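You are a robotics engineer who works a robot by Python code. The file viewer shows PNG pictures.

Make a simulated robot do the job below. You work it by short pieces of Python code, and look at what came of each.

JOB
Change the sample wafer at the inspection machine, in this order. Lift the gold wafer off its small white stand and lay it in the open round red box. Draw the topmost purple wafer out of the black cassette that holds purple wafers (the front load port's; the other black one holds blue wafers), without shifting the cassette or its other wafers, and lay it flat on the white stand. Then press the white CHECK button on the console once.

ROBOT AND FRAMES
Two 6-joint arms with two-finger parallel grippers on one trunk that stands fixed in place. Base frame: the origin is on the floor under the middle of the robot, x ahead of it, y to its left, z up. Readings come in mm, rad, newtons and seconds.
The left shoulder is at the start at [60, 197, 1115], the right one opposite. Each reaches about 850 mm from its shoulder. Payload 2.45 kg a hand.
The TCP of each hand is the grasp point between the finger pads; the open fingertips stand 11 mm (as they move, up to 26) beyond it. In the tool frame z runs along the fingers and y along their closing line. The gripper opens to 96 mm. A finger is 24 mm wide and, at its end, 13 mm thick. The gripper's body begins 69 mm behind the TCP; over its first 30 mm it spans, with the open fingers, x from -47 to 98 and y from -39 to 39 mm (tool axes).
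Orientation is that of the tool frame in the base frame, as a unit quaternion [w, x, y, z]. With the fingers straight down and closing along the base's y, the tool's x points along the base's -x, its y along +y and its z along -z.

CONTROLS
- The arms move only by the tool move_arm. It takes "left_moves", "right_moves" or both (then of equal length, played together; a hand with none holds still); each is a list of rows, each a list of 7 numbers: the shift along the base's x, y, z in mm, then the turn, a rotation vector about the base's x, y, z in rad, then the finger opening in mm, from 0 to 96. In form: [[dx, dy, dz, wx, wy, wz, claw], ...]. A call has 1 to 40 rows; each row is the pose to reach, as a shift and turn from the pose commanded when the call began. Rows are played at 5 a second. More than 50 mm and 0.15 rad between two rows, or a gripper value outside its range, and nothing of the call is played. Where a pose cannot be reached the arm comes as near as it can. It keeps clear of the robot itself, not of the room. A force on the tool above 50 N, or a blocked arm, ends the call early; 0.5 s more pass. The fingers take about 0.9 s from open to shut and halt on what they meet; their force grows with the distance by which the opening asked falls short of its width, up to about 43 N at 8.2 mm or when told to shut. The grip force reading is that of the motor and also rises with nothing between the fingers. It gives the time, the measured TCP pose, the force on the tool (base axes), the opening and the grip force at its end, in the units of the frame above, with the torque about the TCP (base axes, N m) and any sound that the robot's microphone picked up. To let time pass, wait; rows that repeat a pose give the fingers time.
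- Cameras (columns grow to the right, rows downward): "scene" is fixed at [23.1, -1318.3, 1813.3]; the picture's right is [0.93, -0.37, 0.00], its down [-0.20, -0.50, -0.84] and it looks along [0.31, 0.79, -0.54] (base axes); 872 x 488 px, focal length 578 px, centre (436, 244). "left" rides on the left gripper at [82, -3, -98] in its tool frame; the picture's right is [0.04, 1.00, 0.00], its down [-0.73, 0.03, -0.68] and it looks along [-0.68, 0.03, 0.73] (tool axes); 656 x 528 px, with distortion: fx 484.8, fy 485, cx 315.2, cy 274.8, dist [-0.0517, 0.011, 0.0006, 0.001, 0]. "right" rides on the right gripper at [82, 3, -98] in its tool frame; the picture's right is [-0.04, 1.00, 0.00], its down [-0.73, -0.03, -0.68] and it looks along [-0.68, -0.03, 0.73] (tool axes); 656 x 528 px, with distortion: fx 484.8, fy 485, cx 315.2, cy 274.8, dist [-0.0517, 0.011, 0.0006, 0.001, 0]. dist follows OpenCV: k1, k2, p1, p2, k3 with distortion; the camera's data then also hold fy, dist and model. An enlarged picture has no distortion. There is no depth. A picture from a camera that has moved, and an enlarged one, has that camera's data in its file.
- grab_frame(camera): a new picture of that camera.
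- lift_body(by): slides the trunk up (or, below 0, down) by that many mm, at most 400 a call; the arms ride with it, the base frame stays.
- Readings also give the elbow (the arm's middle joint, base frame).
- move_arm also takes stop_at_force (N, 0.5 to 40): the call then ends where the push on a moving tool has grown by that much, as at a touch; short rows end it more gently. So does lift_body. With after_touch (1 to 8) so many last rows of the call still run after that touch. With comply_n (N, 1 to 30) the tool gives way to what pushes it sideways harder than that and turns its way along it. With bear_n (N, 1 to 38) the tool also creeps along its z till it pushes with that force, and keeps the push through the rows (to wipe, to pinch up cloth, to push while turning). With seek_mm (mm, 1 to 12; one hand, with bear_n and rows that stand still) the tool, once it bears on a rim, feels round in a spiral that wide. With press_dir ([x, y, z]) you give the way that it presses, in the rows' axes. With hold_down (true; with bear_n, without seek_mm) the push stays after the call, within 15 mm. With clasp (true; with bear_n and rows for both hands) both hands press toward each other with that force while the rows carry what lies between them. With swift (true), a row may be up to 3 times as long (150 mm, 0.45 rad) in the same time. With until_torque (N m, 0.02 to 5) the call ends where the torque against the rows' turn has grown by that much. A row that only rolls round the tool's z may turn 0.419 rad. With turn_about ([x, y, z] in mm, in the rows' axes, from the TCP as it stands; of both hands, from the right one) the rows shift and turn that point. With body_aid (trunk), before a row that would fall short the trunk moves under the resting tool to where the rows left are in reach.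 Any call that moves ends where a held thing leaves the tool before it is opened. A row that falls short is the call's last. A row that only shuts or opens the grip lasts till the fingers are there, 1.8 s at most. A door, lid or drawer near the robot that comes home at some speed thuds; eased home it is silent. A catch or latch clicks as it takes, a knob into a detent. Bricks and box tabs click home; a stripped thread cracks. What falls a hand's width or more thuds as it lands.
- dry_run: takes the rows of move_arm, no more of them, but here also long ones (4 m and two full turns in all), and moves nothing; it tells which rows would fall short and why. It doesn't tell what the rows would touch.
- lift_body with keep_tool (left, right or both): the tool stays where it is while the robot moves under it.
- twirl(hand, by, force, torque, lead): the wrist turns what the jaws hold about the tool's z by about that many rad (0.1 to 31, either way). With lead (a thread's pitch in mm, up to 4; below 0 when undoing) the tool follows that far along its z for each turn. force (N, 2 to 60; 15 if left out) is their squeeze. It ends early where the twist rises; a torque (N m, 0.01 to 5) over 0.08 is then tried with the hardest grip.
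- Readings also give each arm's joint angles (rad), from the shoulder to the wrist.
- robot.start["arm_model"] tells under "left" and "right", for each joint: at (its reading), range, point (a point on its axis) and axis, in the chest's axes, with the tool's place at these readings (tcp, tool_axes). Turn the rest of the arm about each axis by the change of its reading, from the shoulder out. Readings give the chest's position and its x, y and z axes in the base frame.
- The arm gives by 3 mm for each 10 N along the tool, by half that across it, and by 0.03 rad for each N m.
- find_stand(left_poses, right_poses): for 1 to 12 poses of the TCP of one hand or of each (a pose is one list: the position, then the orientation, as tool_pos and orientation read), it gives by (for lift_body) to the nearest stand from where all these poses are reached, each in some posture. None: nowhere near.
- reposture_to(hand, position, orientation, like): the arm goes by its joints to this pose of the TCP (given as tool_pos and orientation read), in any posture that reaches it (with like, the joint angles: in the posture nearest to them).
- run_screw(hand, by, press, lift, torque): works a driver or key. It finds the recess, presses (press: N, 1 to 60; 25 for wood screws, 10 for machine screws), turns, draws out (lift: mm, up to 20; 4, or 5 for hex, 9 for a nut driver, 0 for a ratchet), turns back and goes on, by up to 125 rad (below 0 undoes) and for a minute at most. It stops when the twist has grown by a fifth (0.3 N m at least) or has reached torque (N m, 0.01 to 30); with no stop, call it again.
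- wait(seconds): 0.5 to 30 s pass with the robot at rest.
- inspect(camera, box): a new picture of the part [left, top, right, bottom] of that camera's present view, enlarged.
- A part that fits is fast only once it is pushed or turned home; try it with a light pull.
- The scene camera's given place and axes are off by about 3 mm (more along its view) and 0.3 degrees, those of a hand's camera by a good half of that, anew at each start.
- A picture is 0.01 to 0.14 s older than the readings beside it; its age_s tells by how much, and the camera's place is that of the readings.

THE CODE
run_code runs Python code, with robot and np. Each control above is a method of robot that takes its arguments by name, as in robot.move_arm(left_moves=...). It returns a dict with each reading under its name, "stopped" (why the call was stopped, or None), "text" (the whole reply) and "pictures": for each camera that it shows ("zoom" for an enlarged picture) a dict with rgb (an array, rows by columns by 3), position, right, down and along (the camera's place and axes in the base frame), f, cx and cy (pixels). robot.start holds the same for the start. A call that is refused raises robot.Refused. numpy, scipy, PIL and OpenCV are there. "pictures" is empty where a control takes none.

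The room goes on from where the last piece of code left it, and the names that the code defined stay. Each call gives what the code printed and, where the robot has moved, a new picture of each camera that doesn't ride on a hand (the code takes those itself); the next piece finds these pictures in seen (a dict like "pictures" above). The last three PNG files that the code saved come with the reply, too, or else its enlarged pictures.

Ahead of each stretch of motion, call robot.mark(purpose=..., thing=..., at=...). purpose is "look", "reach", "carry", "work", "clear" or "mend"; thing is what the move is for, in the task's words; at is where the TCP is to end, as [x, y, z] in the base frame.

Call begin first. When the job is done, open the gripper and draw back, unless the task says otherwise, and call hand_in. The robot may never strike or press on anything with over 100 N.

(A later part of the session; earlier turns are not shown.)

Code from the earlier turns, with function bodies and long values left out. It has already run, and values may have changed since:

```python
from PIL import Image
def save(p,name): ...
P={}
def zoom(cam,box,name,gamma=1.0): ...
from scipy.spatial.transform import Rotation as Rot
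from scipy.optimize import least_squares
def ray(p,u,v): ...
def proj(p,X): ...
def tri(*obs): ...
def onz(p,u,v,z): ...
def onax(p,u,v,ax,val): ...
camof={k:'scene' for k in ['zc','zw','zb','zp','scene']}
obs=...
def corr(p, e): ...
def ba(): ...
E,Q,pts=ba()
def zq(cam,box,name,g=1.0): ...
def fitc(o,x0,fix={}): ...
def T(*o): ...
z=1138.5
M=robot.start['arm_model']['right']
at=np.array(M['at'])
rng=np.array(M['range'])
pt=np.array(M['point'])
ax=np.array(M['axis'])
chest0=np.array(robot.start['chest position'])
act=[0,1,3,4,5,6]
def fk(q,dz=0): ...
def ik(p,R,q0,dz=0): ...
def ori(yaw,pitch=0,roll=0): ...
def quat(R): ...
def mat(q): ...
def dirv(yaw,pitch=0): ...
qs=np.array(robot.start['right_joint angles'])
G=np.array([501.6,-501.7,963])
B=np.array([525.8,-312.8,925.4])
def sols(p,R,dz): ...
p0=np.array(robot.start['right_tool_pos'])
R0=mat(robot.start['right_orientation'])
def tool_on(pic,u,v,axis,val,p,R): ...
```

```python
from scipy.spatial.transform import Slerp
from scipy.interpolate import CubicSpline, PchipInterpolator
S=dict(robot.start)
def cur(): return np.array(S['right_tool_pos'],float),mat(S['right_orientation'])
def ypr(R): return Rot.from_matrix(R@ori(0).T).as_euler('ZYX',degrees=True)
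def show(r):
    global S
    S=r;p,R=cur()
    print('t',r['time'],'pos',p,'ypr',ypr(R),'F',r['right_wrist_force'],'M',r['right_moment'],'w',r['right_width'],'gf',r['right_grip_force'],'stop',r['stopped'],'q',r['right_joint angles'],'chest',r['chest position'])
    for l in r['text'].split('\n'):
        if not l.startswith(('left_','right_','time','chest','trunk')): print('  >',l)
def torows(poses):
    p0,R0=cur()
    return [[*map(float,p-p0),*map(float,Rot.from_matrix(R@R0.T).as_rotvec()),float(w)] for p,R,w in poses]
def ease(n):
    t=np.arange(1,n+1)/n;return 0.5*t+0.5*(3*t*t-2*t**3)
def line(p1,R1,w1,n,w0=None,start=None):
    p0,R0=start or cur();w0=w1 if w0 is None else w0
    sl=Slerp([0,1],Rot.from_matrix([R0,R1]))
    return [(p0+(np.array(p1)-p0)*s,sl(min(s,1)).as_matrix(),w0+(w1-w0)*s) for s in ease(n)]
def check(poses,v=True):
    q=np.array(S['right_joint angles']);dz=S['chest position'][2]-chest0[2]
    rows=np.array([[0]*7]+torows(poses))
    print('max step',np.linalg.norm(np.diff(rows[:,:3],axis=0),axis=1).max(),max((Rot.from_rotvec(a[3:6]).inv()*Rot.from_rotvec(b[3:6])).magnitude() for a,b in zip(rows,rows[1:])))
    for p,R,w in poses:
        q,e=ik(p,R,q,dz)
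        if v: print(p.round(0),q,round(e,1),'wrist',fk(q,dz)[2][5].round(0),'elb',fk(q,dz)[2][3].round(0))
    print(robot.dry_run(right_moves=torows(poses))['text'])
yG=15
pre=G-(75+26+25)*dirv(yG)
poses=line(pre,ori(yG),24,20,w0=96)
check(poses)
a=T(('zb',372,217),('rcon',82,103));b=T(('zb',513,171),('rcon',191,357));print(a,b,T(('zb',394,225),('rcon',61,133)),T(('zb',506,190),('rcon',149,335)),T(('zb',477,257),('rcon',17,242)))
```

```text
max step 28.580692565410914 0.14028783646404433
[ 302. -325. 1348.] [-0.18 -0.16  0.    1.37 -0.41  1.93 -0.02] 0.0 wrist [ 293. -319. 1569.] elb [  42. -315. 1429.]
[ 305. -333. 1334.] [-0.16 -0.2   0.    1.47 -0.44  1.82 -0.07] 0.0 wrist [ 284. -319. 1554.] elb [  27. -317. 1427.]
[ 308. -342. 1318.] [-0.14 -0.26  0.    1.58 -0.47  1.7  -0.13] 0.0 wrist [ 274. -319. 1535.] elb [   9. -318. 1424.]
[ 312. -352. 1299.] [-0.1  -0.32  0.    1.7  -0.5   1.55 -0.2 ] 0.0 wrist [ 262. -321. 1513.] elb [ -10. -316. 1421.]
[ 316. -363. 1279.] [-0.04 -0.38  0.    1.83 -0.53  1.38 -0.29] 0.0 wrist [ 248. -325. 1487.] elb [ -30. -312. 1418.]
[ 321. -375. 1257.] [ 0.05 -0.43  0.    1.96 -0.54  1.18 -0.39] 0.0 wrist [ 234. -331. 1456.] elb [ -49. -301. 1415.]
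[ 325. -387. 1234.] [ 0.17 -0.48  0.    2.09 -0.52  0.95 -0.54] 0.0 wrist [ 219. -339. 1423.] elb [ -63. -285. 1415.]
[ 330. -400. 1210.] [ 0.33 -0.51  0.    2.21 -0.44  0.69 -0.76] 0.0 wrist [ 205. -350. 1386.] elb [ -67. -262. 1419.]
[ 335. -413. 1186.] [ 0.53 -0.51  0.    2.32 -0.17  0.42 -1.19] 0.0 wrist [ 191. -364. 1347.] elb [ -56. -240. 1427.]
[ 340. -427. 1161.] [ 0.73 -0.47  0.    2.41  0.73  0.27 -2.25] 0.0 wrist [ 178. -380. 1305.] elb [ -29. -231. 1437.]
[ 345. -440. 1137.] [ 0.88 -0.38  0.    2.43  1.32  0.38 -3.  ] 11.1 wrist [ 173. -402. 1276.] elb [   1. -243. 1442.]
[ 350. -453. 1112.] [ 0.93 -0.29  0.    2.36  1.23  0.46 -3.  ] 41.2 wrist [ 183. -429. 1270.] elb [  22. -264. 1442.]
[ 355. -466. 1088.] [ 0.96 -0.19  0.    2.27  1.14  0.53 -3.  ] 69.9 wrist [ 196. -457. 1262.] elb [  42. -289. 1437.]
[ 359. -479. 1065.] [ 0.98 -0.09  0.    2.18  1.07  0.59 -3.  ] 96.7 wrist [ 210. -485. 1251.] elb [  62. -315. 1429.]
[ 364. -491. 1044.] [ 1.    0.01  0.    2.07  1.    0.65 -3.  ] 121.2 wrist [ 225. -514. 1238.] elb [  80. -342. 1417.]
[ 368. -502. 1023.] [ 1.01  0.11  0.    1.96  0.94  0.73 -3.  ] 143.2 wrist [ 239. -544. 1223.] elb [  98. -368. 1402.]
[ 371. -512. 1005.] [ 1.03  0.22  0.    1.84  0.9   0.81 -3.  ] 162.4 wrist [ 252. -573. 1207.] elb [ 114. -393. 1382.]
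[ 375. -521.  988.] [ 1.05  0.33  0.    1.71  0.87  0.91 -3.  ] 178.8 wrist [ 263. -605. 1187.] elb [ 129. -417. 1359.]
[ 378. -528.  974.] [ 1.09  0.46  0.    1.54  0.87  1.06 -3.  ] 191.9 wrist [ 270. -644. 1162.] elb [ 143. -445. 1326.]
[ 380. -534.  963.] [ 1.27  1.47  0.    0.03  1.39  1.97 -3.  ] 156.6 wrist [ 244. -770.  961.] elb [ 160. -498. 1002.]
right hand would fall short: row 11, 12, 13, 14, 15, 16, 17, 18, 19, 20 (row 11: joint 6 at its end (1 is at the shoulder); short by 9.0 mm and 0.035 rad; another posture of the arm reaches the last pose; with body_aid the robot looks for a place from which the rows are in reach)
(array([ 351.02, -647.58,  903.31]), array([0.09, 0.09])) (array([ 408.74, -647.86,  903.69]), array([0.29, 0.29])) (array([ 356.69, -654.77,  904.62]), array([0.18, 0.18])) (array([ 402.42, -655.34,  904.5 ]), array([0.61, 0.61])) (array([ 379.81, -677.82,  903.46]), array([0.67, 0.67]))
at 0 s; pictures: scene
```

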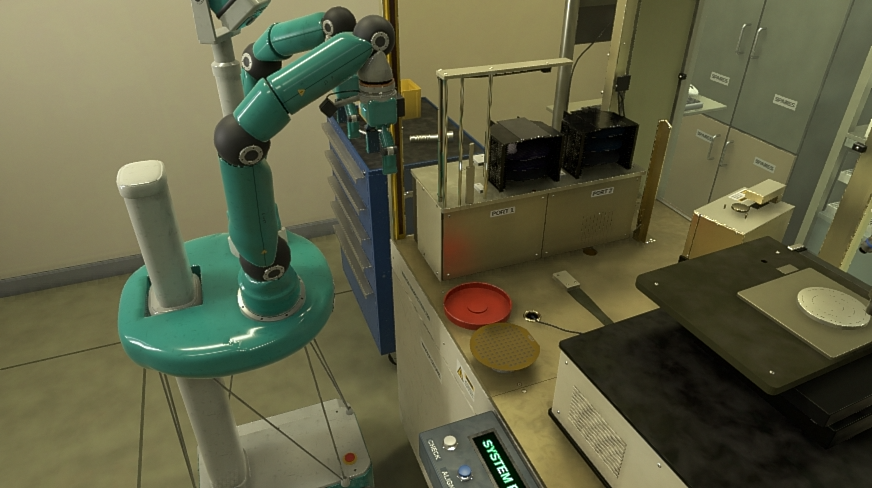

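```python
qg,e=ik(pre,ori(yG),[1.2,0.8,0,1.8,-1.5,-1.5,-1.3]);print(qg,e)
n=24
poses=[]
for s in ease(n):
    p,R,_=fk(qs+(qg-qs)*s);poses.append((p,R,96+(24-96)*s))
check(poses)
```

```text
[ 1.32  0.76  0.    1.83 -1.62 -1.49 -1.36] 2.3798696282287023e-13
max step 43.913781636686664 0.14209218600902387
[ 321. -330. 1350.] [-0.15 -0.1   0.    1.3  -0.41  1.93 -0.  ] 0.0 wrist [ 312. -323. 1572.] elb [  62. -312. 1430.]
[ 345. -344. 1339.] [-0.11 -0.07  0.    1.31 -0.45  1.83 -0.04] 0.0 wrist [ 327. -328. 1559.] elb [  70. -311. 1430.]
[ 372. -363. 1325.] [-0.06 -0.05  0.    1.33 -0.49  1.72 -0.09] 0.0 wrist [ 343. -335. 1543.] elb [  80. -311. 1430.]
[ 400. -386. 1310.] [-0.01 -0.01  0.    1.35 -0.53  1.59 -0.14] 0.0 wrist [ 360. -345. 1524.] elb [  90. -312. 1429.]
[ 428. -413. 1293.] [ 0.06  0.02  0.    1.37 -0.58  1.45 -0.19] 0.0 wrist [ 376. -357. 1502.] elb [ 102. -314. 1427.]
[ 455. -442. 1276.] [ 0.12  0.06  0.    1.4  -0.63  1.3  -0.25] 0.0 wrist [ 392. -372. 1476.] elb [ 114. -317. 1424.]
[ 479. -473. 1257.] [ 0.19  0.1   0.    1.42 -0.69  1.14 -0.32] 0.0 wrist [ 405. -389. 1448.] elb [ 127. -322. 1419.]
[ 501. -504. 1236.] [ 0.26  0.14  0.    1.45 -0.75  0.97 -0.38] 0.0 wrist [ 415. -409. 1417.] elb [ 139. -329. 1413.]
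[ 520. -534. 1214.] [ 0.34  0.19  0.    1.47 -0.81  0.8  -0.45] 0.0 wrist [ 422. -430. 1383.] elb [ 150. -337. 1406.]
[ 535. -561. 1190.] [ 0.41  0.23  0.    1.5  -0.87  0.62 -0.52] 0.0 wrist [ 424. -452. 1348.] elb [ 161. -348. 1397.]
[ 546. -584. 1164.] [ 0.49  0.27  0.    1.53 -0.94  0.44 -0.59] 0.0 wrist [ 422. -475. 1312.] elb [ 170. -359. 1387.]
[ 553. -601. 1136.] [ 0.57  0.32  0.    1.56 -1.    0.26 -0.67] 0.0 wrist [ 415. -497. 1275.] elb [ 177. -373. 1376.]
[ 555. -613. 1107.] [ 0.65  0.37  0.    1.59 -1.06  0.08 -0.74] 0.0 wrist [ 403. -519. 1238.] elb [ 182. -387. 1364.]
[ 553. -619. 1078.] [ 0.73  0.41  0.    1.61 -1.13 -0.1  -0.81] 0.0 wrist [ 387. -538. 1201.] elb [ 184. -401. 1351.]
[ 545. -620. 1050.] [ 0.8   0.46  0.    1.64 -1.19 -0.28 -0.88] 0.0 wrist [ 368. -555. 1166.] elb [ 184. -416. 1337.]
[ 533. -615. 1024.] [ 0.88  0.5   0.    1.67 -1.25 -0.46 -0.95] 0.0 wrist [ 346. -570. 1133.] elb [ 182. -430. 1324.]
[ 517. -607. 1002.] [ 0.95  0.54  0.    1.7  -1.31 -0.62 -1.01] 0.0 wrist [ 321. -581. 1102.] elb [ 178. -444. 1310.]
[ 499. -596.  984.] [ 1.02  0.58  0.    1.72 -1.37 -0.78 -1.08] 0.0 wrist [ 296. -589. 1073.] elb [ 172. -457. 1296.]
[ 478. -584.  971.] [ 1.08  0.62  0.    1.74 -1.42 -0.93 -1.14] 0.0 wrist [ 270. -594. 1047.] elb [ 164. -469. 1283.]
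[ 457. -571.  963.] [ 1.14  0.65  0.    1.77 -1.47 -1.07 -1.19] 0.0 wrist [ 245. -597. 1025.] elb [ 156. -479. 1271.]
[ 435. -560.  960.] [ 1.2   0.69  0.    1.79 -1.51 -1.2  -1.24] 0.0 wrist [ 222. -598. 1005.] elb [ 147. -488. 1260.]
[ 415. -549.  959.] [ 1.25  0.72  0.    1.8  -1.55 -1.31 -1.29] 0.0 wrist [ 200. -596.  988.] elb [ 138. -495. 1250.]
[ 396. -541.  960.] [ 1.29  0.74  0.    1.82 -1.59 -1.41 -1.33] 0.0 wrist [ 181. -594.  974.] elb [ 129. -501. 1241.]
[ 380. -534.  963.] [ 1.32  0.76  0.    1.83 -1.62 -1.49 -1.36] 0.0 wrist [ 166. -592.  963.] elb [ 122. -505. 1234.]
every row is in reach
at 0 s; pictures: scene
```

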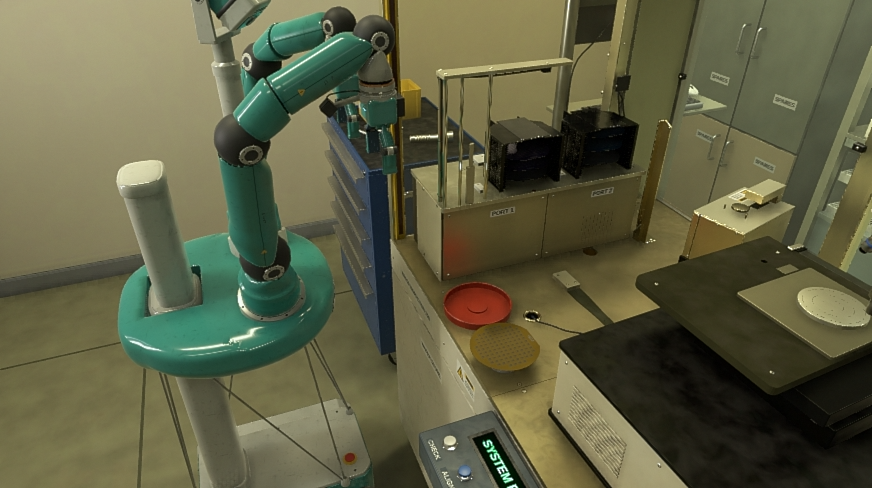

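```python
def jpath(q0,q1,ref,K=3,wo=60,wj=25):
    ss=np.linspace(0,1,21)
    sl=Slerp([0,1],Rot.from_matrix([fk(q0)[1],fk(q1)[1]]))
    def qq(x,s):
        q=q0+(q1-q0)*s
        q[act]+=sum(x.reshape(K,6)[k]*np.sin(np.pi*(k+1)*s) for k in range(K));return q
    def res(x):
        r=[]
        for s in ss:
            p,R,_=fk(qq(x,s));r+=list(p-ref(s));r+=list(wo*(Rot.from_matrix(R)*sl(s).inv()).as_rotvec())
        r+=list((x.reshape(K,6)*(np.arange(1,K+1)**2)[:,None]).ravel()*wj*4)
        return r
    x=least_squares(res,np.zeros(K*6)).x
    return lambda s:qq(x,s)
p0=cur()[0]
f=jpath(qs,qg,lambda s:p0+(pre-p0)*s+np.array([20,-10,0])*np.sin(np.pi*s))
poses=[(*fk(f(s))[:2],96+(22-96)*s) for s in ease(22)]
check(poses)
print([ (p+R@[82,3,-98]).round(0) for p,R,w in poses[-8:]])
```

```text
max step 26.607370176781455 0.12698553950313535
[ 304. -327. 1349.] [-0.16 -0.16  0.    1.36 -0.4   1.92 -0.01] 0.0 wrist [ 293. -322. 1570.] elb [  43. -315. 1429.]
[ 310. -335. 1335.] [-0.14 -0.2   0.    1.45 -0.42  1.81 -0.05] 0.0 wrist [ 285. -325. 1555.] elb [  28. -316. 1427.]
[ 315. -345. 1320.] [-0.1  -0.25  0.    1.55 -0.44  1.68 -0.1 ] 0.0 wrist [ 276. -328. 1537.] elb [  12. -316. 1425.]
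[ 321. -355. 1302.] [-0.06 -0.3   0.    1.67 -0.47  1.53 -0.16] 0.0 wrist [ 266. -330. 1516.] elb [  -5. -314. 1423.]
[ 327. -366. 1284.] [-0.01 -0.35  0.    1.78 -0.5   1.37 -0.22] 0.0 wrist [ 256. -332. 1491.] elb [ -22. -310. 1420.]
[ 334. -378. 1265.] [ 0.05 -0.39  0.    1.9  -0.54  1.19 -0.28] 0.0 wrist [ 246. -334. 1464.] elb [ -37. -303. 1419.]
[ 340. -390. 1246.] [ 0.12 -0.43  0.    2.02 -0.58  1.   -0.35] 0.0 wrist [ 237. -336. 1434.] elb [ -47. -295. 1418.]
[ 346. -402. 1226.] [ 0.2  -0.45  0.    2.13 -0.63  0.8  -0.41] 0.0 wrist [ 229. -339. 1403.] elb [ -53. -284. 1419.]
[ 352. -415. 1205.] [ 0.3  -0.45  0.    2.23 -0.7   0.6  -0.48] 0.0 wrist [ 223. -344. 1371.] elb [ -51. -274. 1423.]
[ 357. -428. 1184.] [ 0.41 -0.44  0.    2.32 -0.77  0.39 -0.55] 0.0 wrist [ 218. -352. 1339.] elb [ -41. -265. 1428.]
[ 361. -439. 1161.] [ 0.53 -0.39  0.    2.38 -0.85  0.18 -0.63] 0.0 wrist [ 214. -364. 1308.] elb [ -24. -262. 1434.]
[ 366. -450. 1137.] [ 0.65 -0.33  0.    2.42 -0.93 -0.02 -0.7 ] 0.0 wrist [ 210. -380. 1278.] elb [  -0. -267. 1438.]
[ 371. -460. 1113.] [ 0.78 -0.24  0.    2.44 -1.02 -0.22 -0.77] 0.0 wrist [ 206. -399. 1248.] elb [  26. -281. 1438.]
[ 376. -471. 1091.] [ 0.89 -0.14  0.    2.43 -1.11 -0.41 -0.85] 0.0 wrist [ 202. -423. 1219.] elb [  52. -304. 1433.]
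[ 382. -483. 1070.] [ 0.99 -0.02  0.    2.39 -1.2  -0.59 -0.93] 0.0 wrist [ 198. -449. 1189.] elb [  74. -334. 1421.]
[ 387. -495. 1052.] [ 1.08  0.1   0.    2.33 -1.28 -0.76 -1.  ] 0.0 wrist [ 193. -477. 1157.] elb [  92. -367. 1403.]
[ 392. -506. 1035.] [ 1.15  0.23  0.    2.25 -1.35 -0.92 -1.07] 0.0 wrist [ 189. -505. 1124.] elb [ 105. -401. 1378.]
[ 394. -517. 1019.] [ 1.2   0.36  0.    2.16 -1.42 -1.06 -1.14] 0.0 wrist [ 185. -531. 1089.] elb [ 114. -432. 1349.]
[ 394. -525. 1003.] [ 1.24  0.48  0.    2.07 -1.48 -1.19 -1.21] 0.0 wrist [ 180. -553. 1054.] elb [ 119. -458. 1318.]
[ 391. -531.  988.] [ 1.28  0.59  0.    1.98 -1.54 -1.31 -1.27] 0.0 wrist [ 176. -570. 1020.] elb [ 122. -479. 1287.]
[ 386. -533.  975.] [ 1.3   0.68  0.    1.9  -1.58 -1.41 -1.32] 0.0 wrist [ 171. -583.  989.] elb [ 122. -495. 1258.]
[ 380. -534.  963.] [ 1.32  0.76  0.    1.83 -1.62 -1.49 -1.36] 0.0 wrist [ 166. -592.  963.] elb [ 122. -505. 1234.]
right hand would fall short: row 12, 13 (row 12: the arm can't take that pose from this posture; short by 4.0 mm and 0.017 rad; another posture of the arm reaches the last pose; with body_aid the robot looks for a place from which the rows are in reach)
[array([ 275., -544., 1106.]), array([ 285., -566., 1082.]), array([ 295., -586., 1059.]), array([ 302., -604., 1036.]), array([ 307., -618., 1014.]), array([ 310., -629.,  994.]), array([ 309., -635.,  976.]), array([ 306., -639.,  960.])]
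at 0 s; pictures: scene
```

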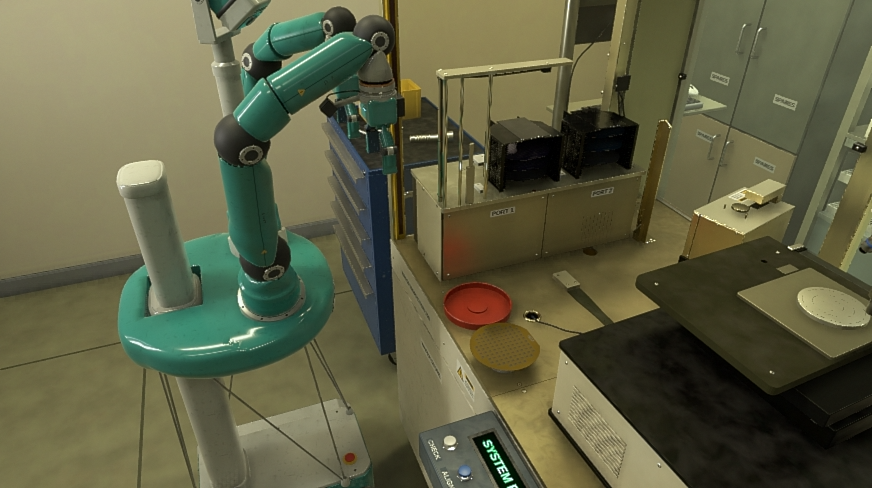

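```python
print('CHECK base',onz(Q['zb'],278,260,904),'ALIGN base',onz(Q['zb'],356,419,904))
for z in [910,914,918]: print(onz(Q['zb'],278,238,z))
for n in [20,21,22,23]:
    poses=[(*fk(f(s))[:2],96+(22-96)*s) for s in ease(n)]
    print(n,[round(f(s)[5],2) for s in ease(n)][9:14],robot.dry_run(right_moves=torows(poses))['text'])
```

```text
CHECK base [ 311.18 -653.06  904.  ] ALIGN base [ 310.82 -723.89  904.  ]
[ 312.99 -648.55  910.  ]
[ 311.71 -651.51  914.  ]
[ 310.43 -654.47  918.  ]
20 [np.float64(0.18), np.float64(-0.04), np.float64(-0.26), np.float64(-0.46), np.float64(-0.66)] every row is in reach
21 [np.float64(0.29), np.float64(0.08), np.float64(-0.13), np.float64(-0.34), np.float64(-0.53)] right hand would fall short: row 12 (row 12: the arm can't take that pose from this posture; short by 21.0 mm and 0.087 rad; another posture of the arm reaches the last pose; with body_aid the robot looks for a place from which the rows are in reach)
22 [np.float64(0.39), np.float64(0.18), np.float64(-0.02), np.float64(-0.22), np.float64(-0.41)] right hand would fall short: row 12, 13 (row 12: the arm can't take that pose from this posture; short by 4.0 mm and 0.017 rad; another posture of the arm reaches the last pose; with body_aid the robot looks for a place from which the rows are in reach)
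23 [np.float64(0.48), np.float64(0.28), np.float64(0.09), np.float64(-0.11), np.float64(-0.29)] right hand would fall short: row 13, 14 (row 13: the arm can't take that pose from this posture; short by 16.0 mm and 0.07 rad; another posture of the arm reaches the last pose; with body_aid the robot looks for a place from which the rows are in reach)
at 0 s; pictures: scene
```

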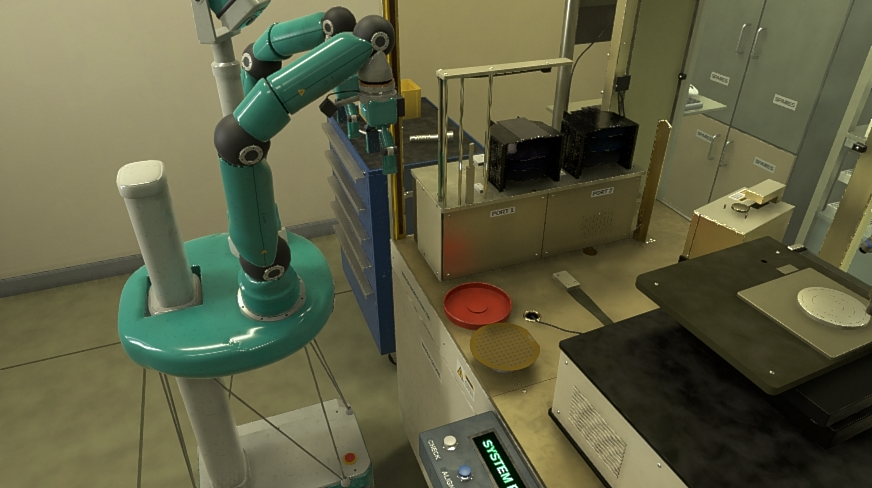

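```python
poses=[(*fk(f(s))[:2],96+(20-96)*s) for s in ease(20)]
poses[-1]=(pre+[0,0,3],ori(yG),20)
robot.mark(purpose='reach',thing='gold wafer',at=[float(v) for v in poses[-1][0]])
show(robot.move_arm(right_moves=torows(poses)))
def hand(name,g=0.8):
    p=robot.grab_frame(camera='right')['pictures']['right'];P[name]=p;Q[name]=corr(p,E['right'])
    Image.fromarray(((p['rgb']/255)**g*255).astype(np.uint8)).save(name+'.png')
hand('h1')
zq('right',[220,130,420,450],'h1z',0.8)
zq('scene',[330,270,580,460],'s1',0.8)
```

```text
t 5.4 pos [ 380.9 -534.7  968.6] ypr [15.11  0.03  0.18] F [0.8, -0.3, 0.1] M [-0.01, 0.02, -0.02] w 18.6 gf 0.0 stop None q [1.323, 0.742, 0.0, 1.84, -1.616, -1.496, -1.346] chest [-0.3, 0.2, 1112.4]
  > right joints allow a turn about the tool's z of: [4.363, -1.571]
at 5 s; pictures: scene, h1.png, h1z.png, s1.png
```

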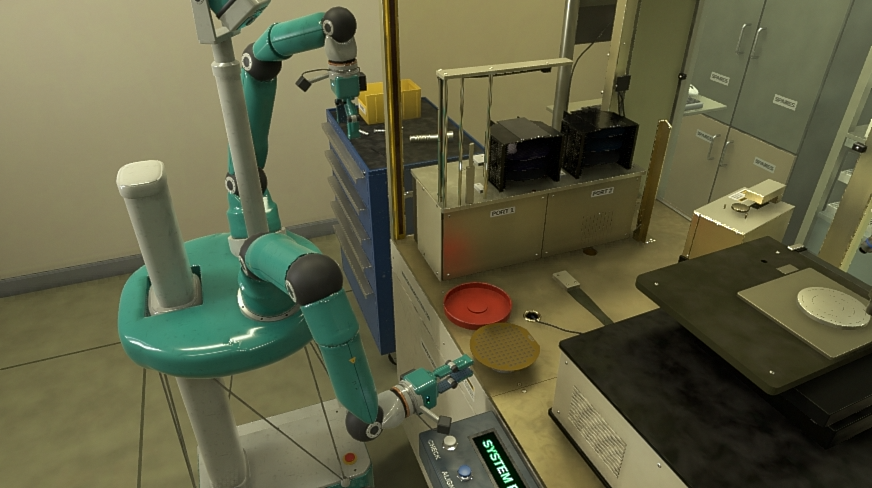

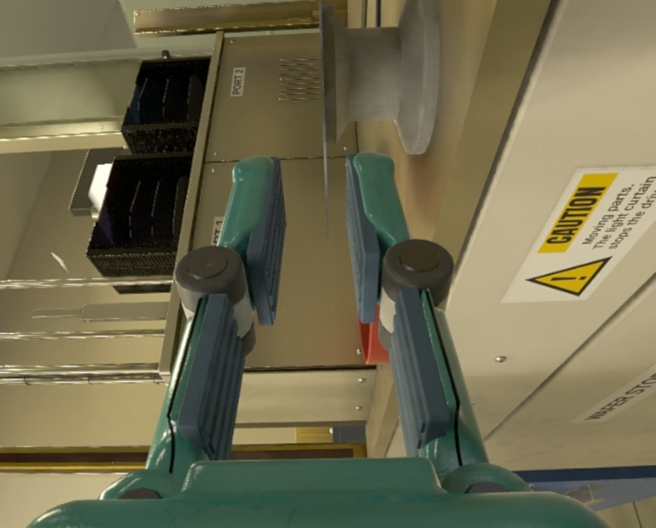

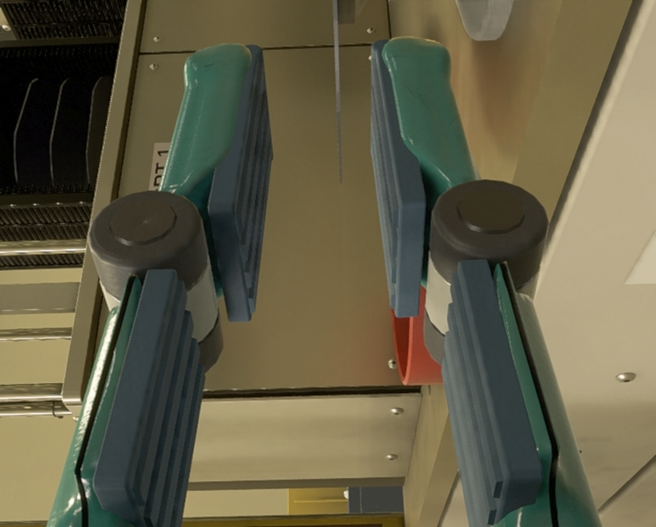

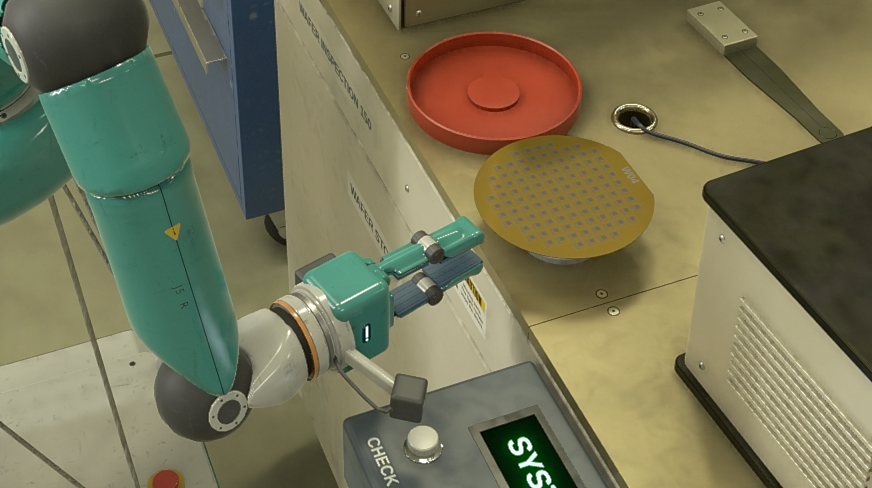

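```python
zq('right',[255,135,405,255],'h1a',0.8)
zq('right',[270,0,470,170],'h1b',0.8)
zq('right',[70,140,230,300],'h1c',0.45)
print(Q['h1']['position'],P['h1']['position'])
```

```text
[ 306.21 -638.77  964.5 ] [ 307.6 -638.9  964.8]
at 5 s; pictures: h1a.png, h1b.png, h1c.png
```

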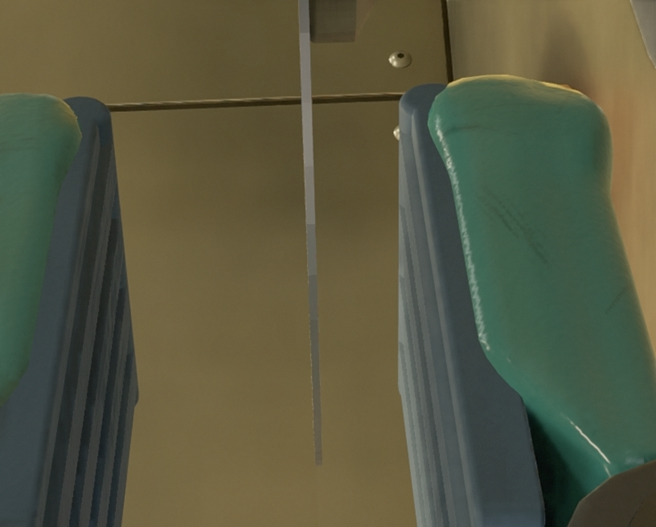

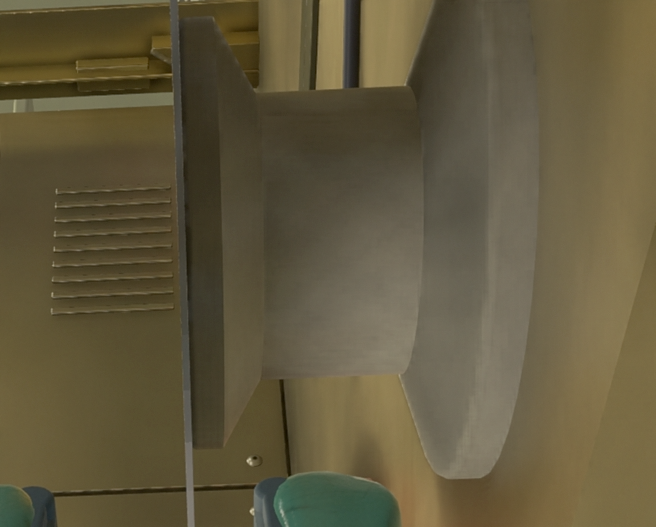

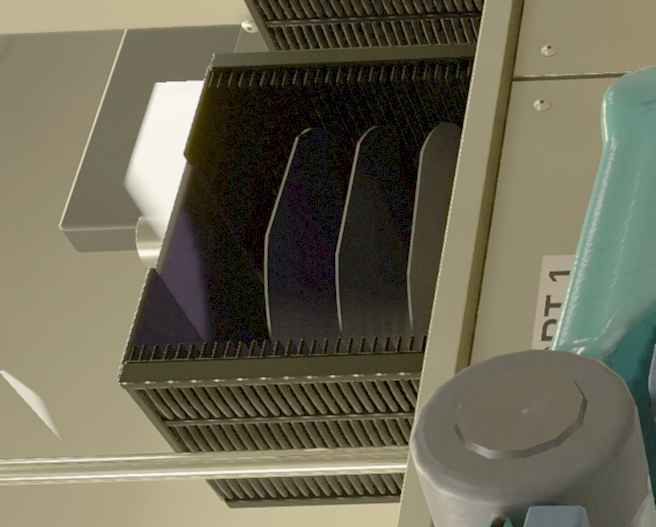

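```python
p,R=cur()
for nm,D in [('corr',Q),('raw',P)]:
    print(nm)
    for lab,u,v,x in [('up tip near',110,108,10.5),('low tip near',399,98,10.5),('up tip far',139,397,-10.5),('low tip far',399,388,-10.5),('low outer tip',605,110,10),('low outer2',612,200,10),('low outer3',652,360,10)]:
        print(lab,tool_on(D['h1a'],u,v,0,x,p,R))
    for lab,u,v,x in [('pad rear up',251,319,10.5),('pad rear low',394,316,10.5),('knuckle',491,205,15),('knuckle out',548,215,13)]:
        print(lab,tool_on(D['h1z'],u,v,0,x,p,R))
    def oncyl(pic,u,v,C,r):
        c,d=ray(pic,u,v);a=d[:2]@d[:2];w=c[:2]-C[:2];b=w@d[:2];cc=w@w-r*r
        t=(-b-np.sqrt(max(b*b-a*cc,0)))/a;X=c+t*d;return X,np.linalg.norm(X[:2]-C[:2]).round(1)
    for n,u,v in [('h1b',174,5),('h1b',183,270),('h1a',308,150),('h1a',318.5,464)]: print('wafer',*oncyl(D[n],u,v,G,75))
    for n,u,v in [('h1b',197,17),('h1b',208,448),('h1b',330,89),('h1b',330,377)]: print('stand',*oncyl(D[n],u,v,G,1))
print('W03 flat',T(('zc2',441,280),('rc2',254,474),('h1c',268,232)),T(('zc2',553,252),('h1c',299,136)))
print('W02 flat',T(('zc2',411,342),('rc2',241,287),('h1c',338,251)),T(('zc2',533,322),('rc2',170,451),('h1c',358,144)))
print('screws',T(('zp',543,188),('h1c',542,104)),T(('zp',577,182),('h1c',549,50)),T(('zp',555,365),('h1a',400,60)))
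```

```text
corr
up tip near [10.5  -9.51 27.45]
low tip near [10.5   9.83 27.32]
up tip far [-10.5   -9.12  23.29]
low tip far [-10.5    9.66  23.31]
low outer tip [10.   23.35 25.6 ]
low outer2 [10.   22.48 14.54]
low outer3 [10.   22.7  -2.32]
pad rear up [ 10.5   -7.38 -36.55]
pad rear low [ 10.5    9.56 -36.7 ]
knuckle [ 15.    22.72 -22.42]
knuckle out [ 13.    30.2  -22.42]
wafer [ 454.56 -560.12  964.86] 75.0
wafer [ 438.1  -541.61  964.87] 75.0
wafer [ 427.8  -515.09  964.98] 75.0
wafer [ 439.55 -456.35  965.15] 76.9
stand [ 514.87 -526.32  961.82] 28.0
stand [ 480.01 -478.32  962.08] 31.8
stand [ 510.82 -517.21  942.85] 18.0
stand [ 487.37 -484.94  942.83] 22.0
raw
up tip near [10.5  -9.91 30.77]
low tip near [10.5   9.7  30.73]
up tip far [-10.5   -9.42  26.23]
low tip far [-10.5    9.56  26.32]
low outer tip [10.   23.42 29.02]
low outer2 [10.   22.53 17.73]
low outer3 [10.   22.75  0.53]
pad rear up [ 10.5   -7.67 -34.33]
pad rear low [ 10.5    9.45 -34.44]
knuckle [ 15.    22.77 -19.86]
knuckle out [ 13.    30.34 -19.86]
wafer [ 455.79 -561.08  965.17] 75.0
wafer [ 438.95 -542.94  965.12] 75.0
wafer [ 428.22 -517.18  965.16] 75.0
wafer [ 437.91 -462.09  965.21] 75.0
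stand [ 515.58 -527.88  962.14] 29.7
stand [ 481.44 -479.69  962.25] 29.8
stand [ 511.67 -518.81  943.24] 19.9
stand [ 488.72 -486.4   943.1 ] 20.0
W03 flat (array([ 715.8 , -164.39, 1220.65]), array([1.98, 1.49, 1.45])) (array([ 774.47, -158.39, 1222.  ]), array([1.81, 1.81]))
W02 flat (array([ 706.41, -161.29, 1192.02]), array([1.24, 1.14, 0.96])) (array([ 763.94, -163.17, 1192.62]), array([2.69, 1.23, 2.15]))
screws (array([ 765.61, -179.33, 1112.99]), array([1.19, 1.19])) (array([ 796.22, -179.9 , 1112.92]), array([1.48, 1.48])) (array([ 797.2 , -178.46,  936.54]), array([1.52, 1.52]))
at 5 s; pictures: none, as the robot has not moved
```

```python
camof.update({k:'scene' for k in ['zbox','zwaf','zc2','zm','s1']});camof.update({k:'right' for k in ['rbox','rwaf','rc2','rcon','h1','h1a','h1b','h1c','h1z']})
obs.update({'f3':[('zc2',441,280),('rc2',254,474),('h1c',268,232)],'f3b':[('zc2',553,252),('h1c',299,136)],
'f2':[('zc2',411,342),('rc2',241,287),('h1c',338,251)],'f2b':[('zc2',533,322),('rc2',170,451),('h1c',358,144)],
'sa':[('zp',543,188),('h1c',542,104)],'sb':[('zp',577,182),('h1c',549,50)],'sc':[('zp',555,365),('h1a',400,60)],
'sd':[('zp',236,439),('h1z',392,364)],'c1':[('zb',372,217),('rcon',82,103)],'c2':[('zb',513,171),('rcon',191,357)],
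'dot':[('zc2',483,456),('rc2',40,120)]})
obs['s1'].append(('h1z',397,411));obs['s2'].append(('h1z',391,457));obs['fs'].append(('h1z',626,377))
E,Q,pts=ba()
for k in pts:print(k,*pts[k])
rim=fitc({'zbox':[(173,232),(430,66),(710,240),(440,397),(250,344)],'rbox':[(328,61),(82,290),(573,280),(325,499)]},[525,-313,938,85]);print('rim in',rim)
print('boss',fitc({'zbox':[(358,250),(522,250),(440,302),(440,198)],'rbox':[(253,285),(402,283),(327,217),(327,350)]},[525,-313,925,25]))
print('gold',fitc({'zw':[(254,315),(390,224),(553,335),(415,428),(300,246),(300,388),(510,403),(470,240)],'rwaf':[(275,37),(58,215),(605,320),(130,82),(450,86),(550,181),(100,346),(570,429),(250,483)]},[498,-503,960,75],{3:75}))
for n,u,v in [('h1b',197,17),('h1b',208,448),('h1b',330,89),('h1b',330,377),('h1a',318.5,464)]: print('stand',*oncyl(Q[n],u,v,G,1))
for lab,u,v,x in [('up tip near',110,108,10.5),('low tip near',399,98,10.5),('up tip far',139,397,-10.5),('low tip far',399,388,-10.5)]: print(lab,tool_on(Q['h1a'],u,v,0,x,p,R))
print(oncyl(Q['h1a'],308,150,G,75))
```

```text
[[ 0.35 -1.03 -0.2   0.15 -0.51  0.96]
 [-1.91  0.77  1.56 -0.13  0.64 -0.42]
 [ 0.54  0.69  1.06 -0.24 -1.42  0.32]]
screw [ 470.73 -219.23  920.05] [0.13 0.24 0.15]
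boss [ 524.08 -311.38  927.15] [0.39 0.27 0.45]
grom [ 634.43 -388.31  920.73] [0.4 0.4]
W04 [ 563.66 -498.97  965.13] [0.29 0.29]
dot [ 736.25 -178.46 1140.61] [0.08 0.08]
s1 [ 479.77 -155.58  934.65] [0.14 0.26 0.27 0.13]
s2 [479.58 -58.6  934.99] [0.6  0.41 0.28 0.17]
s3 [ 478.95 -155.87 1137.02] [0.1 0.1]
s4 [ 479.31  -59.3  1136.58] [0.08 0.39 0.32]
cr [ 486.4    57.35 1140.21] [0.32 0.32]
ts [ 617.88    4.7  1140.5 ] [0.22 0.22]
tf [ 566.66 -151.74 1140.68] [0.02 0.02]
yh [ 928.02 -196.21  919.57] [0.29 0.29]
b1 [ 770.62 -280.4   934.97] [0.27 0.27]
b4 [ 796.22 -321.81  933.62] [0.25 0.25]
p1 [ 650.11 -177.56 1095.05] [0.14 0.14]
fs [ 429.16 -328.98  851.3 ] [0.42 0.51 0.17 0.18]
W02 [ 732.45 -155.77 1193.44] [0.7 0.7]
W01 [ 726.64 -153.82 1164.32] [0.26 0.26]
k1 [ 609.69 -113.83 1150.17] [0.42 0.42]
k2 [ 606.17 -136.92 1153.14] [0.55 0.63 1.  ]
f3 [ 716.25 -162.64 1220.54] [0.44 0.68 0.3 ]
f3b [ 775.32 -155.45 1221.51] [0.29 0.29]
f2 [ 706.88 -159.48 1191.9 ] [0.48 0.3  0.7 ]
f2b [ 764.46 -161.28 1192.46] [0.92 0.41 0.82]
sa [ 766.64 -176.14 1112.4 ] [0.34 0.34]
sb [ 797.27 -176.68 1112.27] [0.12 0.12]
sc [ 798.92 -174.31  935.23] [0.17 0.17]
sd [ 502.71 -177.38  937.  ] [0.33 0.33]
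c1 [ 350.95 -644.79  904.56] [0.03 0.03]
c2 [ 408.46 -645.05  904.98] [0.14 0.14]
rim in (array([ 524.48, -311.43,  937.34,   80.24]), np.float64(0.38))
boss (array([ 524.9 , -311.11,  927.44,   24.79]), np.float64(0.2))
gold (array([ 500.86, -499.53,  964.81,   75.  ]), np.float64(0.68))
stand [ 515.   -526.5   961.49] 28.2
stand [ 480.13 -478.49  961.78] 31.6
stand [ 510.94 -517.39  942.51] 18.3
stand [ 487.48 -485.11  942.51] 21.8
stand [ 439.67 -456.52  964.93] 76.7
up tip near [10.5  -9.57 28.1 ]
low tip near [10.5   9.86 27.93]
up tip far [-10.5   -9.16  23.78]
low tip far [-10.5    9.68  23.76]
(array([ 427.86, -515.42,  964.89]), np.float64(75.0))
at 5 s; pictures: none, as the robot has not moved
```

```python
G=np.array([500.8,-499.9,965.0]);B=np.array([524.6,-311.3,927.4]);W=np.array([735.8,-92,1220.6])
tg=G-88*dirv(yG)+[0,0,0.3]
robot.mark(purpose='reach',thing='gold wafer',at=[float(v) for v in tg])
show(robot.move_arm(right_moves=torows(line(tg,ori(yG),20,5))))
hand('h2');zq('right',[255,135,405,255],'h2a',0.8)
zq('scene',[440,310,560,390],'s2',0.8)
```

```text
t 6.9 pos [ 415.6 -524.   963.6] ypr [15.11  0.03  0.18] F [0.4, 0.1, 0.0] M [-0.01, -0.02, -0.01] w 18.6 gf 0.2 stop None q [1.241, 0.768, 0.0, 1.831, -1.545, -1.452, -1.361] chest [-0.2, -0.0, 1112.4]
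  > right joints allow a turn about the tool's z of: [4.363, -1.571]
at 7 s; pictures: scene, h2.png, h2a.png, s2.png
```

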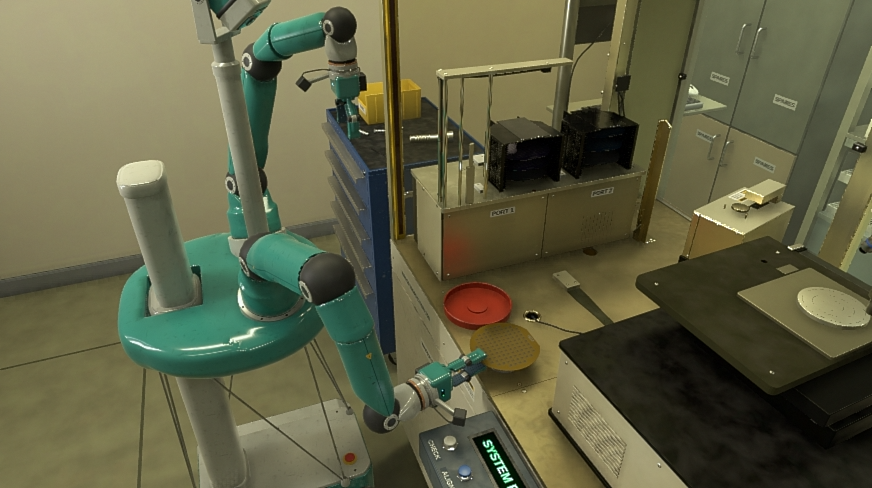

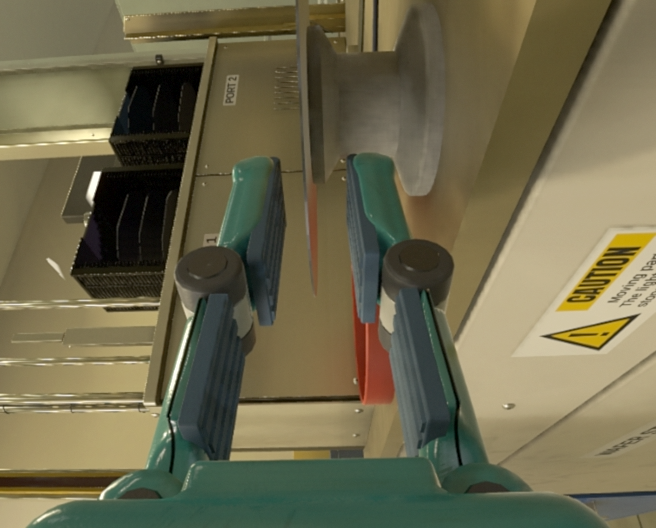

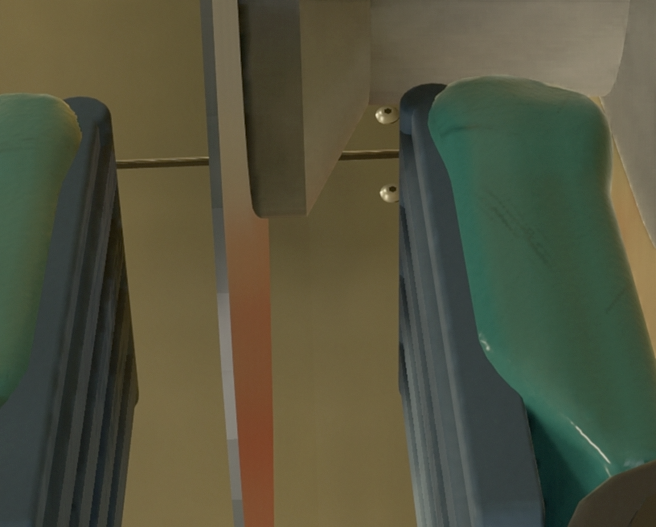

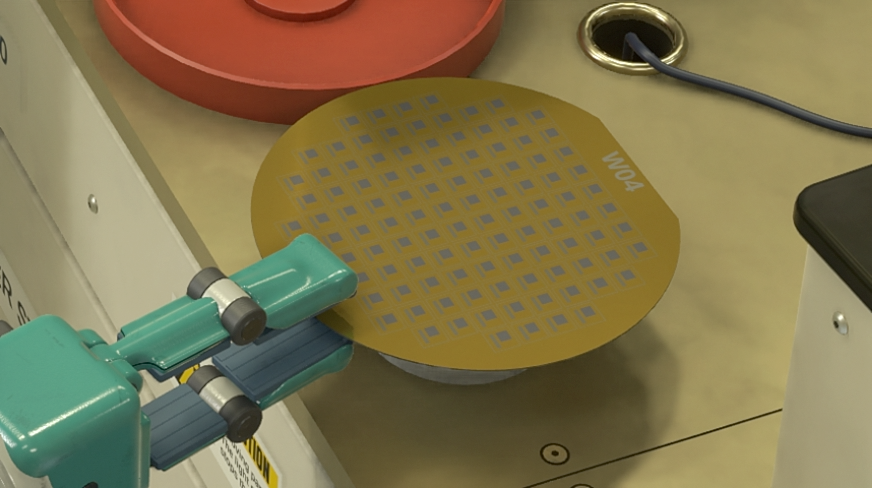

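```python
p,R=cur()
for u,v in [(207,20),(214,150),(220,250),(230,400),(237,510)]:
    X,_=oncyl(Q['h2a'],u,v,G,75);print(X,R.T@(X-p))
print(fk(np.array(S['right_joint angles']))[0], fk(np.array([1.323, 0.742, 0.0, 1.84, -1.616, -1.496, -1.346]))[0])
```

```text
[ 437.89 -540.73  964.73] [21.96 -1.21 17.16]
[ 433.94 -533.89  964.74] [14.32 -1.2  15.13]
[ 431.2  -527.83  964.74] [ 7.76 -1.18 14.06]
[ 427.74 -516.83  964.74] [-3.76 -1.14 13.58]
[ 426.07 -506.31  964.84] [-14.35  -1.2   14.72]
[ 414.7  -523.73  963.67] [ 380.01 -534.94  970.12]
at 7 s; pictures: none, as the robot has not moved
```

```python
show(robot.move_arm(right_moves=[[0,0.8,1.6,0,0,0,14],[0,0.8,1.6,0,0,0,0]]))
hand('h3');zq('right',[255,0,455,300],'h3a',0.8)
zq('scene',[440,310,560,390],'s3',0.8)
```

```text
t 7.7 pos [ 415.8 -522.5  965. ] ypr [15.11  0.03  0.18] F [0.0, -0.4, 0.2] M [-0.02, 0.01, 0.01] w 0.9 gf 37.9 stop None q [1.239, 0.761, 0.0, 1.84, -1.543, -1.45, -1.363] chest [-0.2, 0.1, 1112.4]
  > right joints allow a turn about the tool's z of: [4.363, -1.571]
at 8 s; pictures: scene, h3.png, h3a.png, s3.png
```

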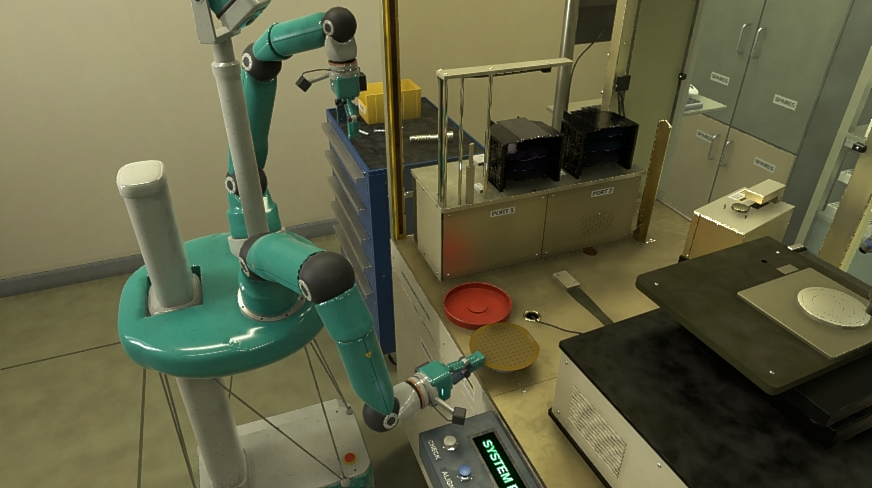

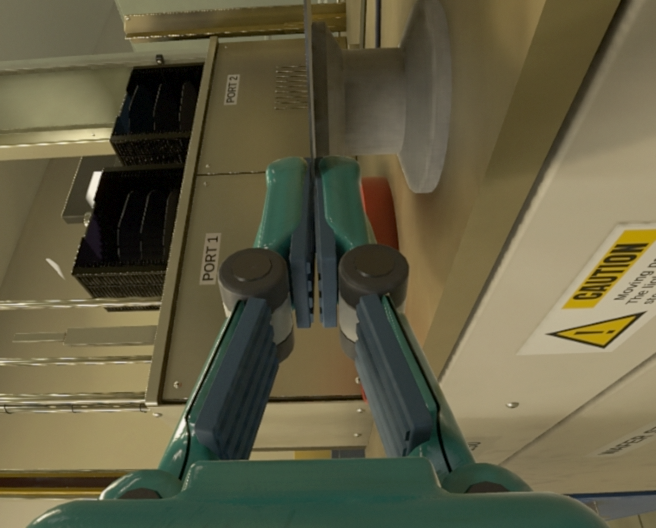

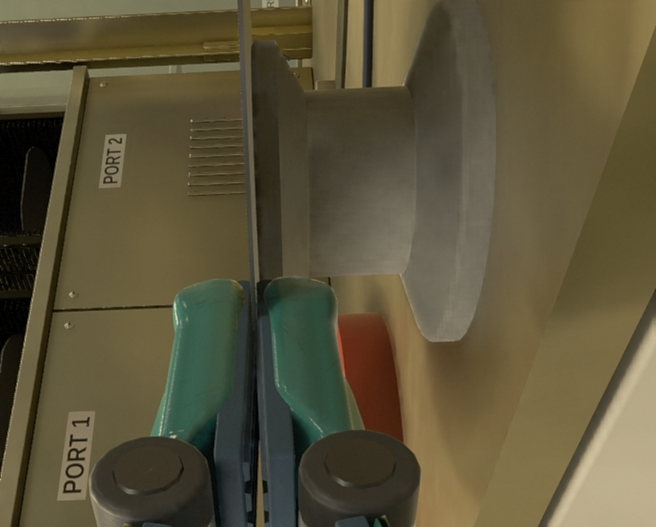

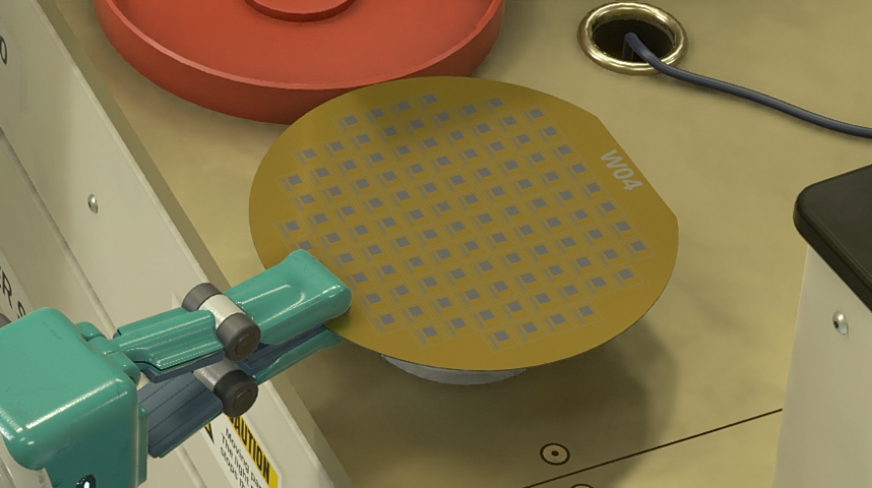

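```python
def spline(keys,n,off=np.zeros(3),tk=None):
    # keys: (point, [yaw,pitch,roll], width) for a point at 'off' in the tool frame; starts at the present pose
    p0,R0=cur()
    K=np.array([np.r_[p0+R0@off,ypr(R0),keys[0][2] if keys[0][2]==0 else S['right_width']]]+[np.r_[k[0],k[1],k[2]] for k in keys])
    if tk is None:
        d=np.sqrt(np.linalg.norm(np.diff(K[:,:3],axis=0),axis=1)+3*np.linalg.norm(np.diff(K[:,3:6],axis=0),axis=1));tk=np.r_[0,np.cumsum(d)]/d.sum()
    cs=PchipInterpolator(tk,K);out=[]
    for s in ease(n):
        k=cs(min(s,1));R=ori(*k[3:6]);out.append((k[:3]-R@off,R,float(np.clip(k[6],0,96))))
    return out
offG=np.array([0,0,87.5]);yB=25
cB=B+3*dirv(yB);cB[2]=939.6
poses=spline([(G+[0,3,20],[15,0,0],0),([512,-400,988],[20,5,0],0),(cB+[0,0,17],[yB,12,0],0)],14,offG)
check(poses)
for pit in [12,25,40]: print(ik(cB-87.5*dirv(yB,12),ori(yB,pit),[0.93,0.65,0,2.26,-1.36,-1.17,-1.66]))
if 'every row' in robot.dry_run(right_moves=torows(poses))['text']:
    robot.mark(purpose='carry',thing='gold wafer',at=[float(v) for v in cB-87.5*dirv(yB,12)])
    show(robot.move_arm(right_moves=torows(poses)));print(poses[-1][0])
    hand('h4');zq('scene',[420,265,540,345],'s4',0.8);zq('left',[0,85,180,240],'l4',0.8)
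```

```text
max step 25.25527360748587 0.03537919175836261
[ 416. -522.  972.] [ 1.24  0.75  0.    1.85 -1.54 -1.45 -1.36] 0.0 wrist [ 202. -580.  972.] elb [ 143. -498. 1241.]
[ 416. -521.  980.] [ 1.23  0.72  0.    1.86 -1.54 -1.45 -1.35] 0.0 wrist [ 202. -579.  979.] elb [ 142. -495. 1248.]
[ 416. -520.  985.] [ 1.23  0.71  0.    1.87 -1.54 -1.44 -1.35] 0.0 wrist [ 202. -577.  985.] elb [ 141. -493. 1253.]
[ 417. -513.  986.] [ 1.22  0.7   0.    1.9  -1.54 -1.44 -1.36] 0.0 wrist [ 203. -572.  987.] elb [ 142. -491. 1256.]
[ 419. -498.  988.] [ 1.2   0.67  0.    1.95 -1.53 -1.42 -1.38] 0.0 wrist [ 207. -559.  992.] elb [ 144. -486. 1264.]
[ 423. -475.  991.] [ 1.17  0.64  0.    2.02 -1.53 -1.39 -1.42] 0.0 wrist [ 211. -541. 1000.] elb [ 148. -480. 1273.]
[ 427. -450.  994.] [ 1.14  0.61  0.    2.09 -1.52 -1.35 -1.46] 0.0 wrist [ 217. -521. 1008.] elb [ 152. -473. 1284.]
[ 430. -429.  996.] [ 1.1   0.58  0.    2.14 -1.5  -1.32 -1.48] 0.0 wrist [ 223. -504. 1015.] elb [ 156. -466. 1292.]
[ 434. -411.  996.] [ 1.07  0.57  0.    2.19 -1.48 -1.29 -1.51] 0.0 wrist [ 228. -490. 1020.] elb [ 161. -460. 1298.]
[ 438. -394.  993.] [ 1.03  0.56  0.    2.22 -1.46 -1.26 -1.54] 0.0 wrist [ 234. -476. 1022.] elb [ 166. -456. 1301.]
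[ 441. -379.  988.] [ 1.    0.56  0.    2.25 -1.44 -1.23 -1.56] 0.0 wrist [ 240. -464. 1023.] elb [ 172. -453. 1302.]
[ 445. -365.  983.] [ 0.97  0.57  0.    2.27 -1.41 -1.2  -1.59] 0.0 wrist [ 245. -453. 1022.] elb [ 178. -450. 1302.]
[ 447. -355.  979.] [ 0.95  0.57  0.    2.28 -1.39 -1.18 -1.61] 0.0 wrist [ 250. -445. 1022.] elb [ 183. -448. 1301.]
[ 450. -346.  975.] [ 0.93  0.58  0.    2.29 -1.37 -1.16 -1.63] 0.0 wrist [ 253. -438. 1021.] elb [ 187. -446. 1300.]
every row is in reach
(array([ 0.94,  0.64,  0.  ,  2.27, -1.37, -1.17, -1.66]), np.float64(5.391366999303126e-13))
(array([ 0.86,  0.49,  0.  ,  2.31, -1.35, -0.9 , -1.55]), np.float64(3.305454956783679e-13))
(array([ 0.73,  0.37,  0.  ,  2.29, -1.42, -0.56, -1.32]), np.float64(4.3546259008084074e-13))
t 11.0 pos [ 448.3 -345.4  975.3] ypr [24.68 11.82 -0.35] F [0.2, 0.7, -0.6] M [-0.01, 0.03, -0.01] w 0.9 gf 38.1 stop None q [0.929, 0.578, 0.0, 2.307, -1.367, -1.168, -1.648] chest [-0.1, 0.2, 1112.4]
  > right joints allow a turn about the tool's z of: [4.538, -1.222]
[ 449.75 -346.2   974.79]
at 11 s; pictures: scene, h4.png, s4.png, l4.png
```

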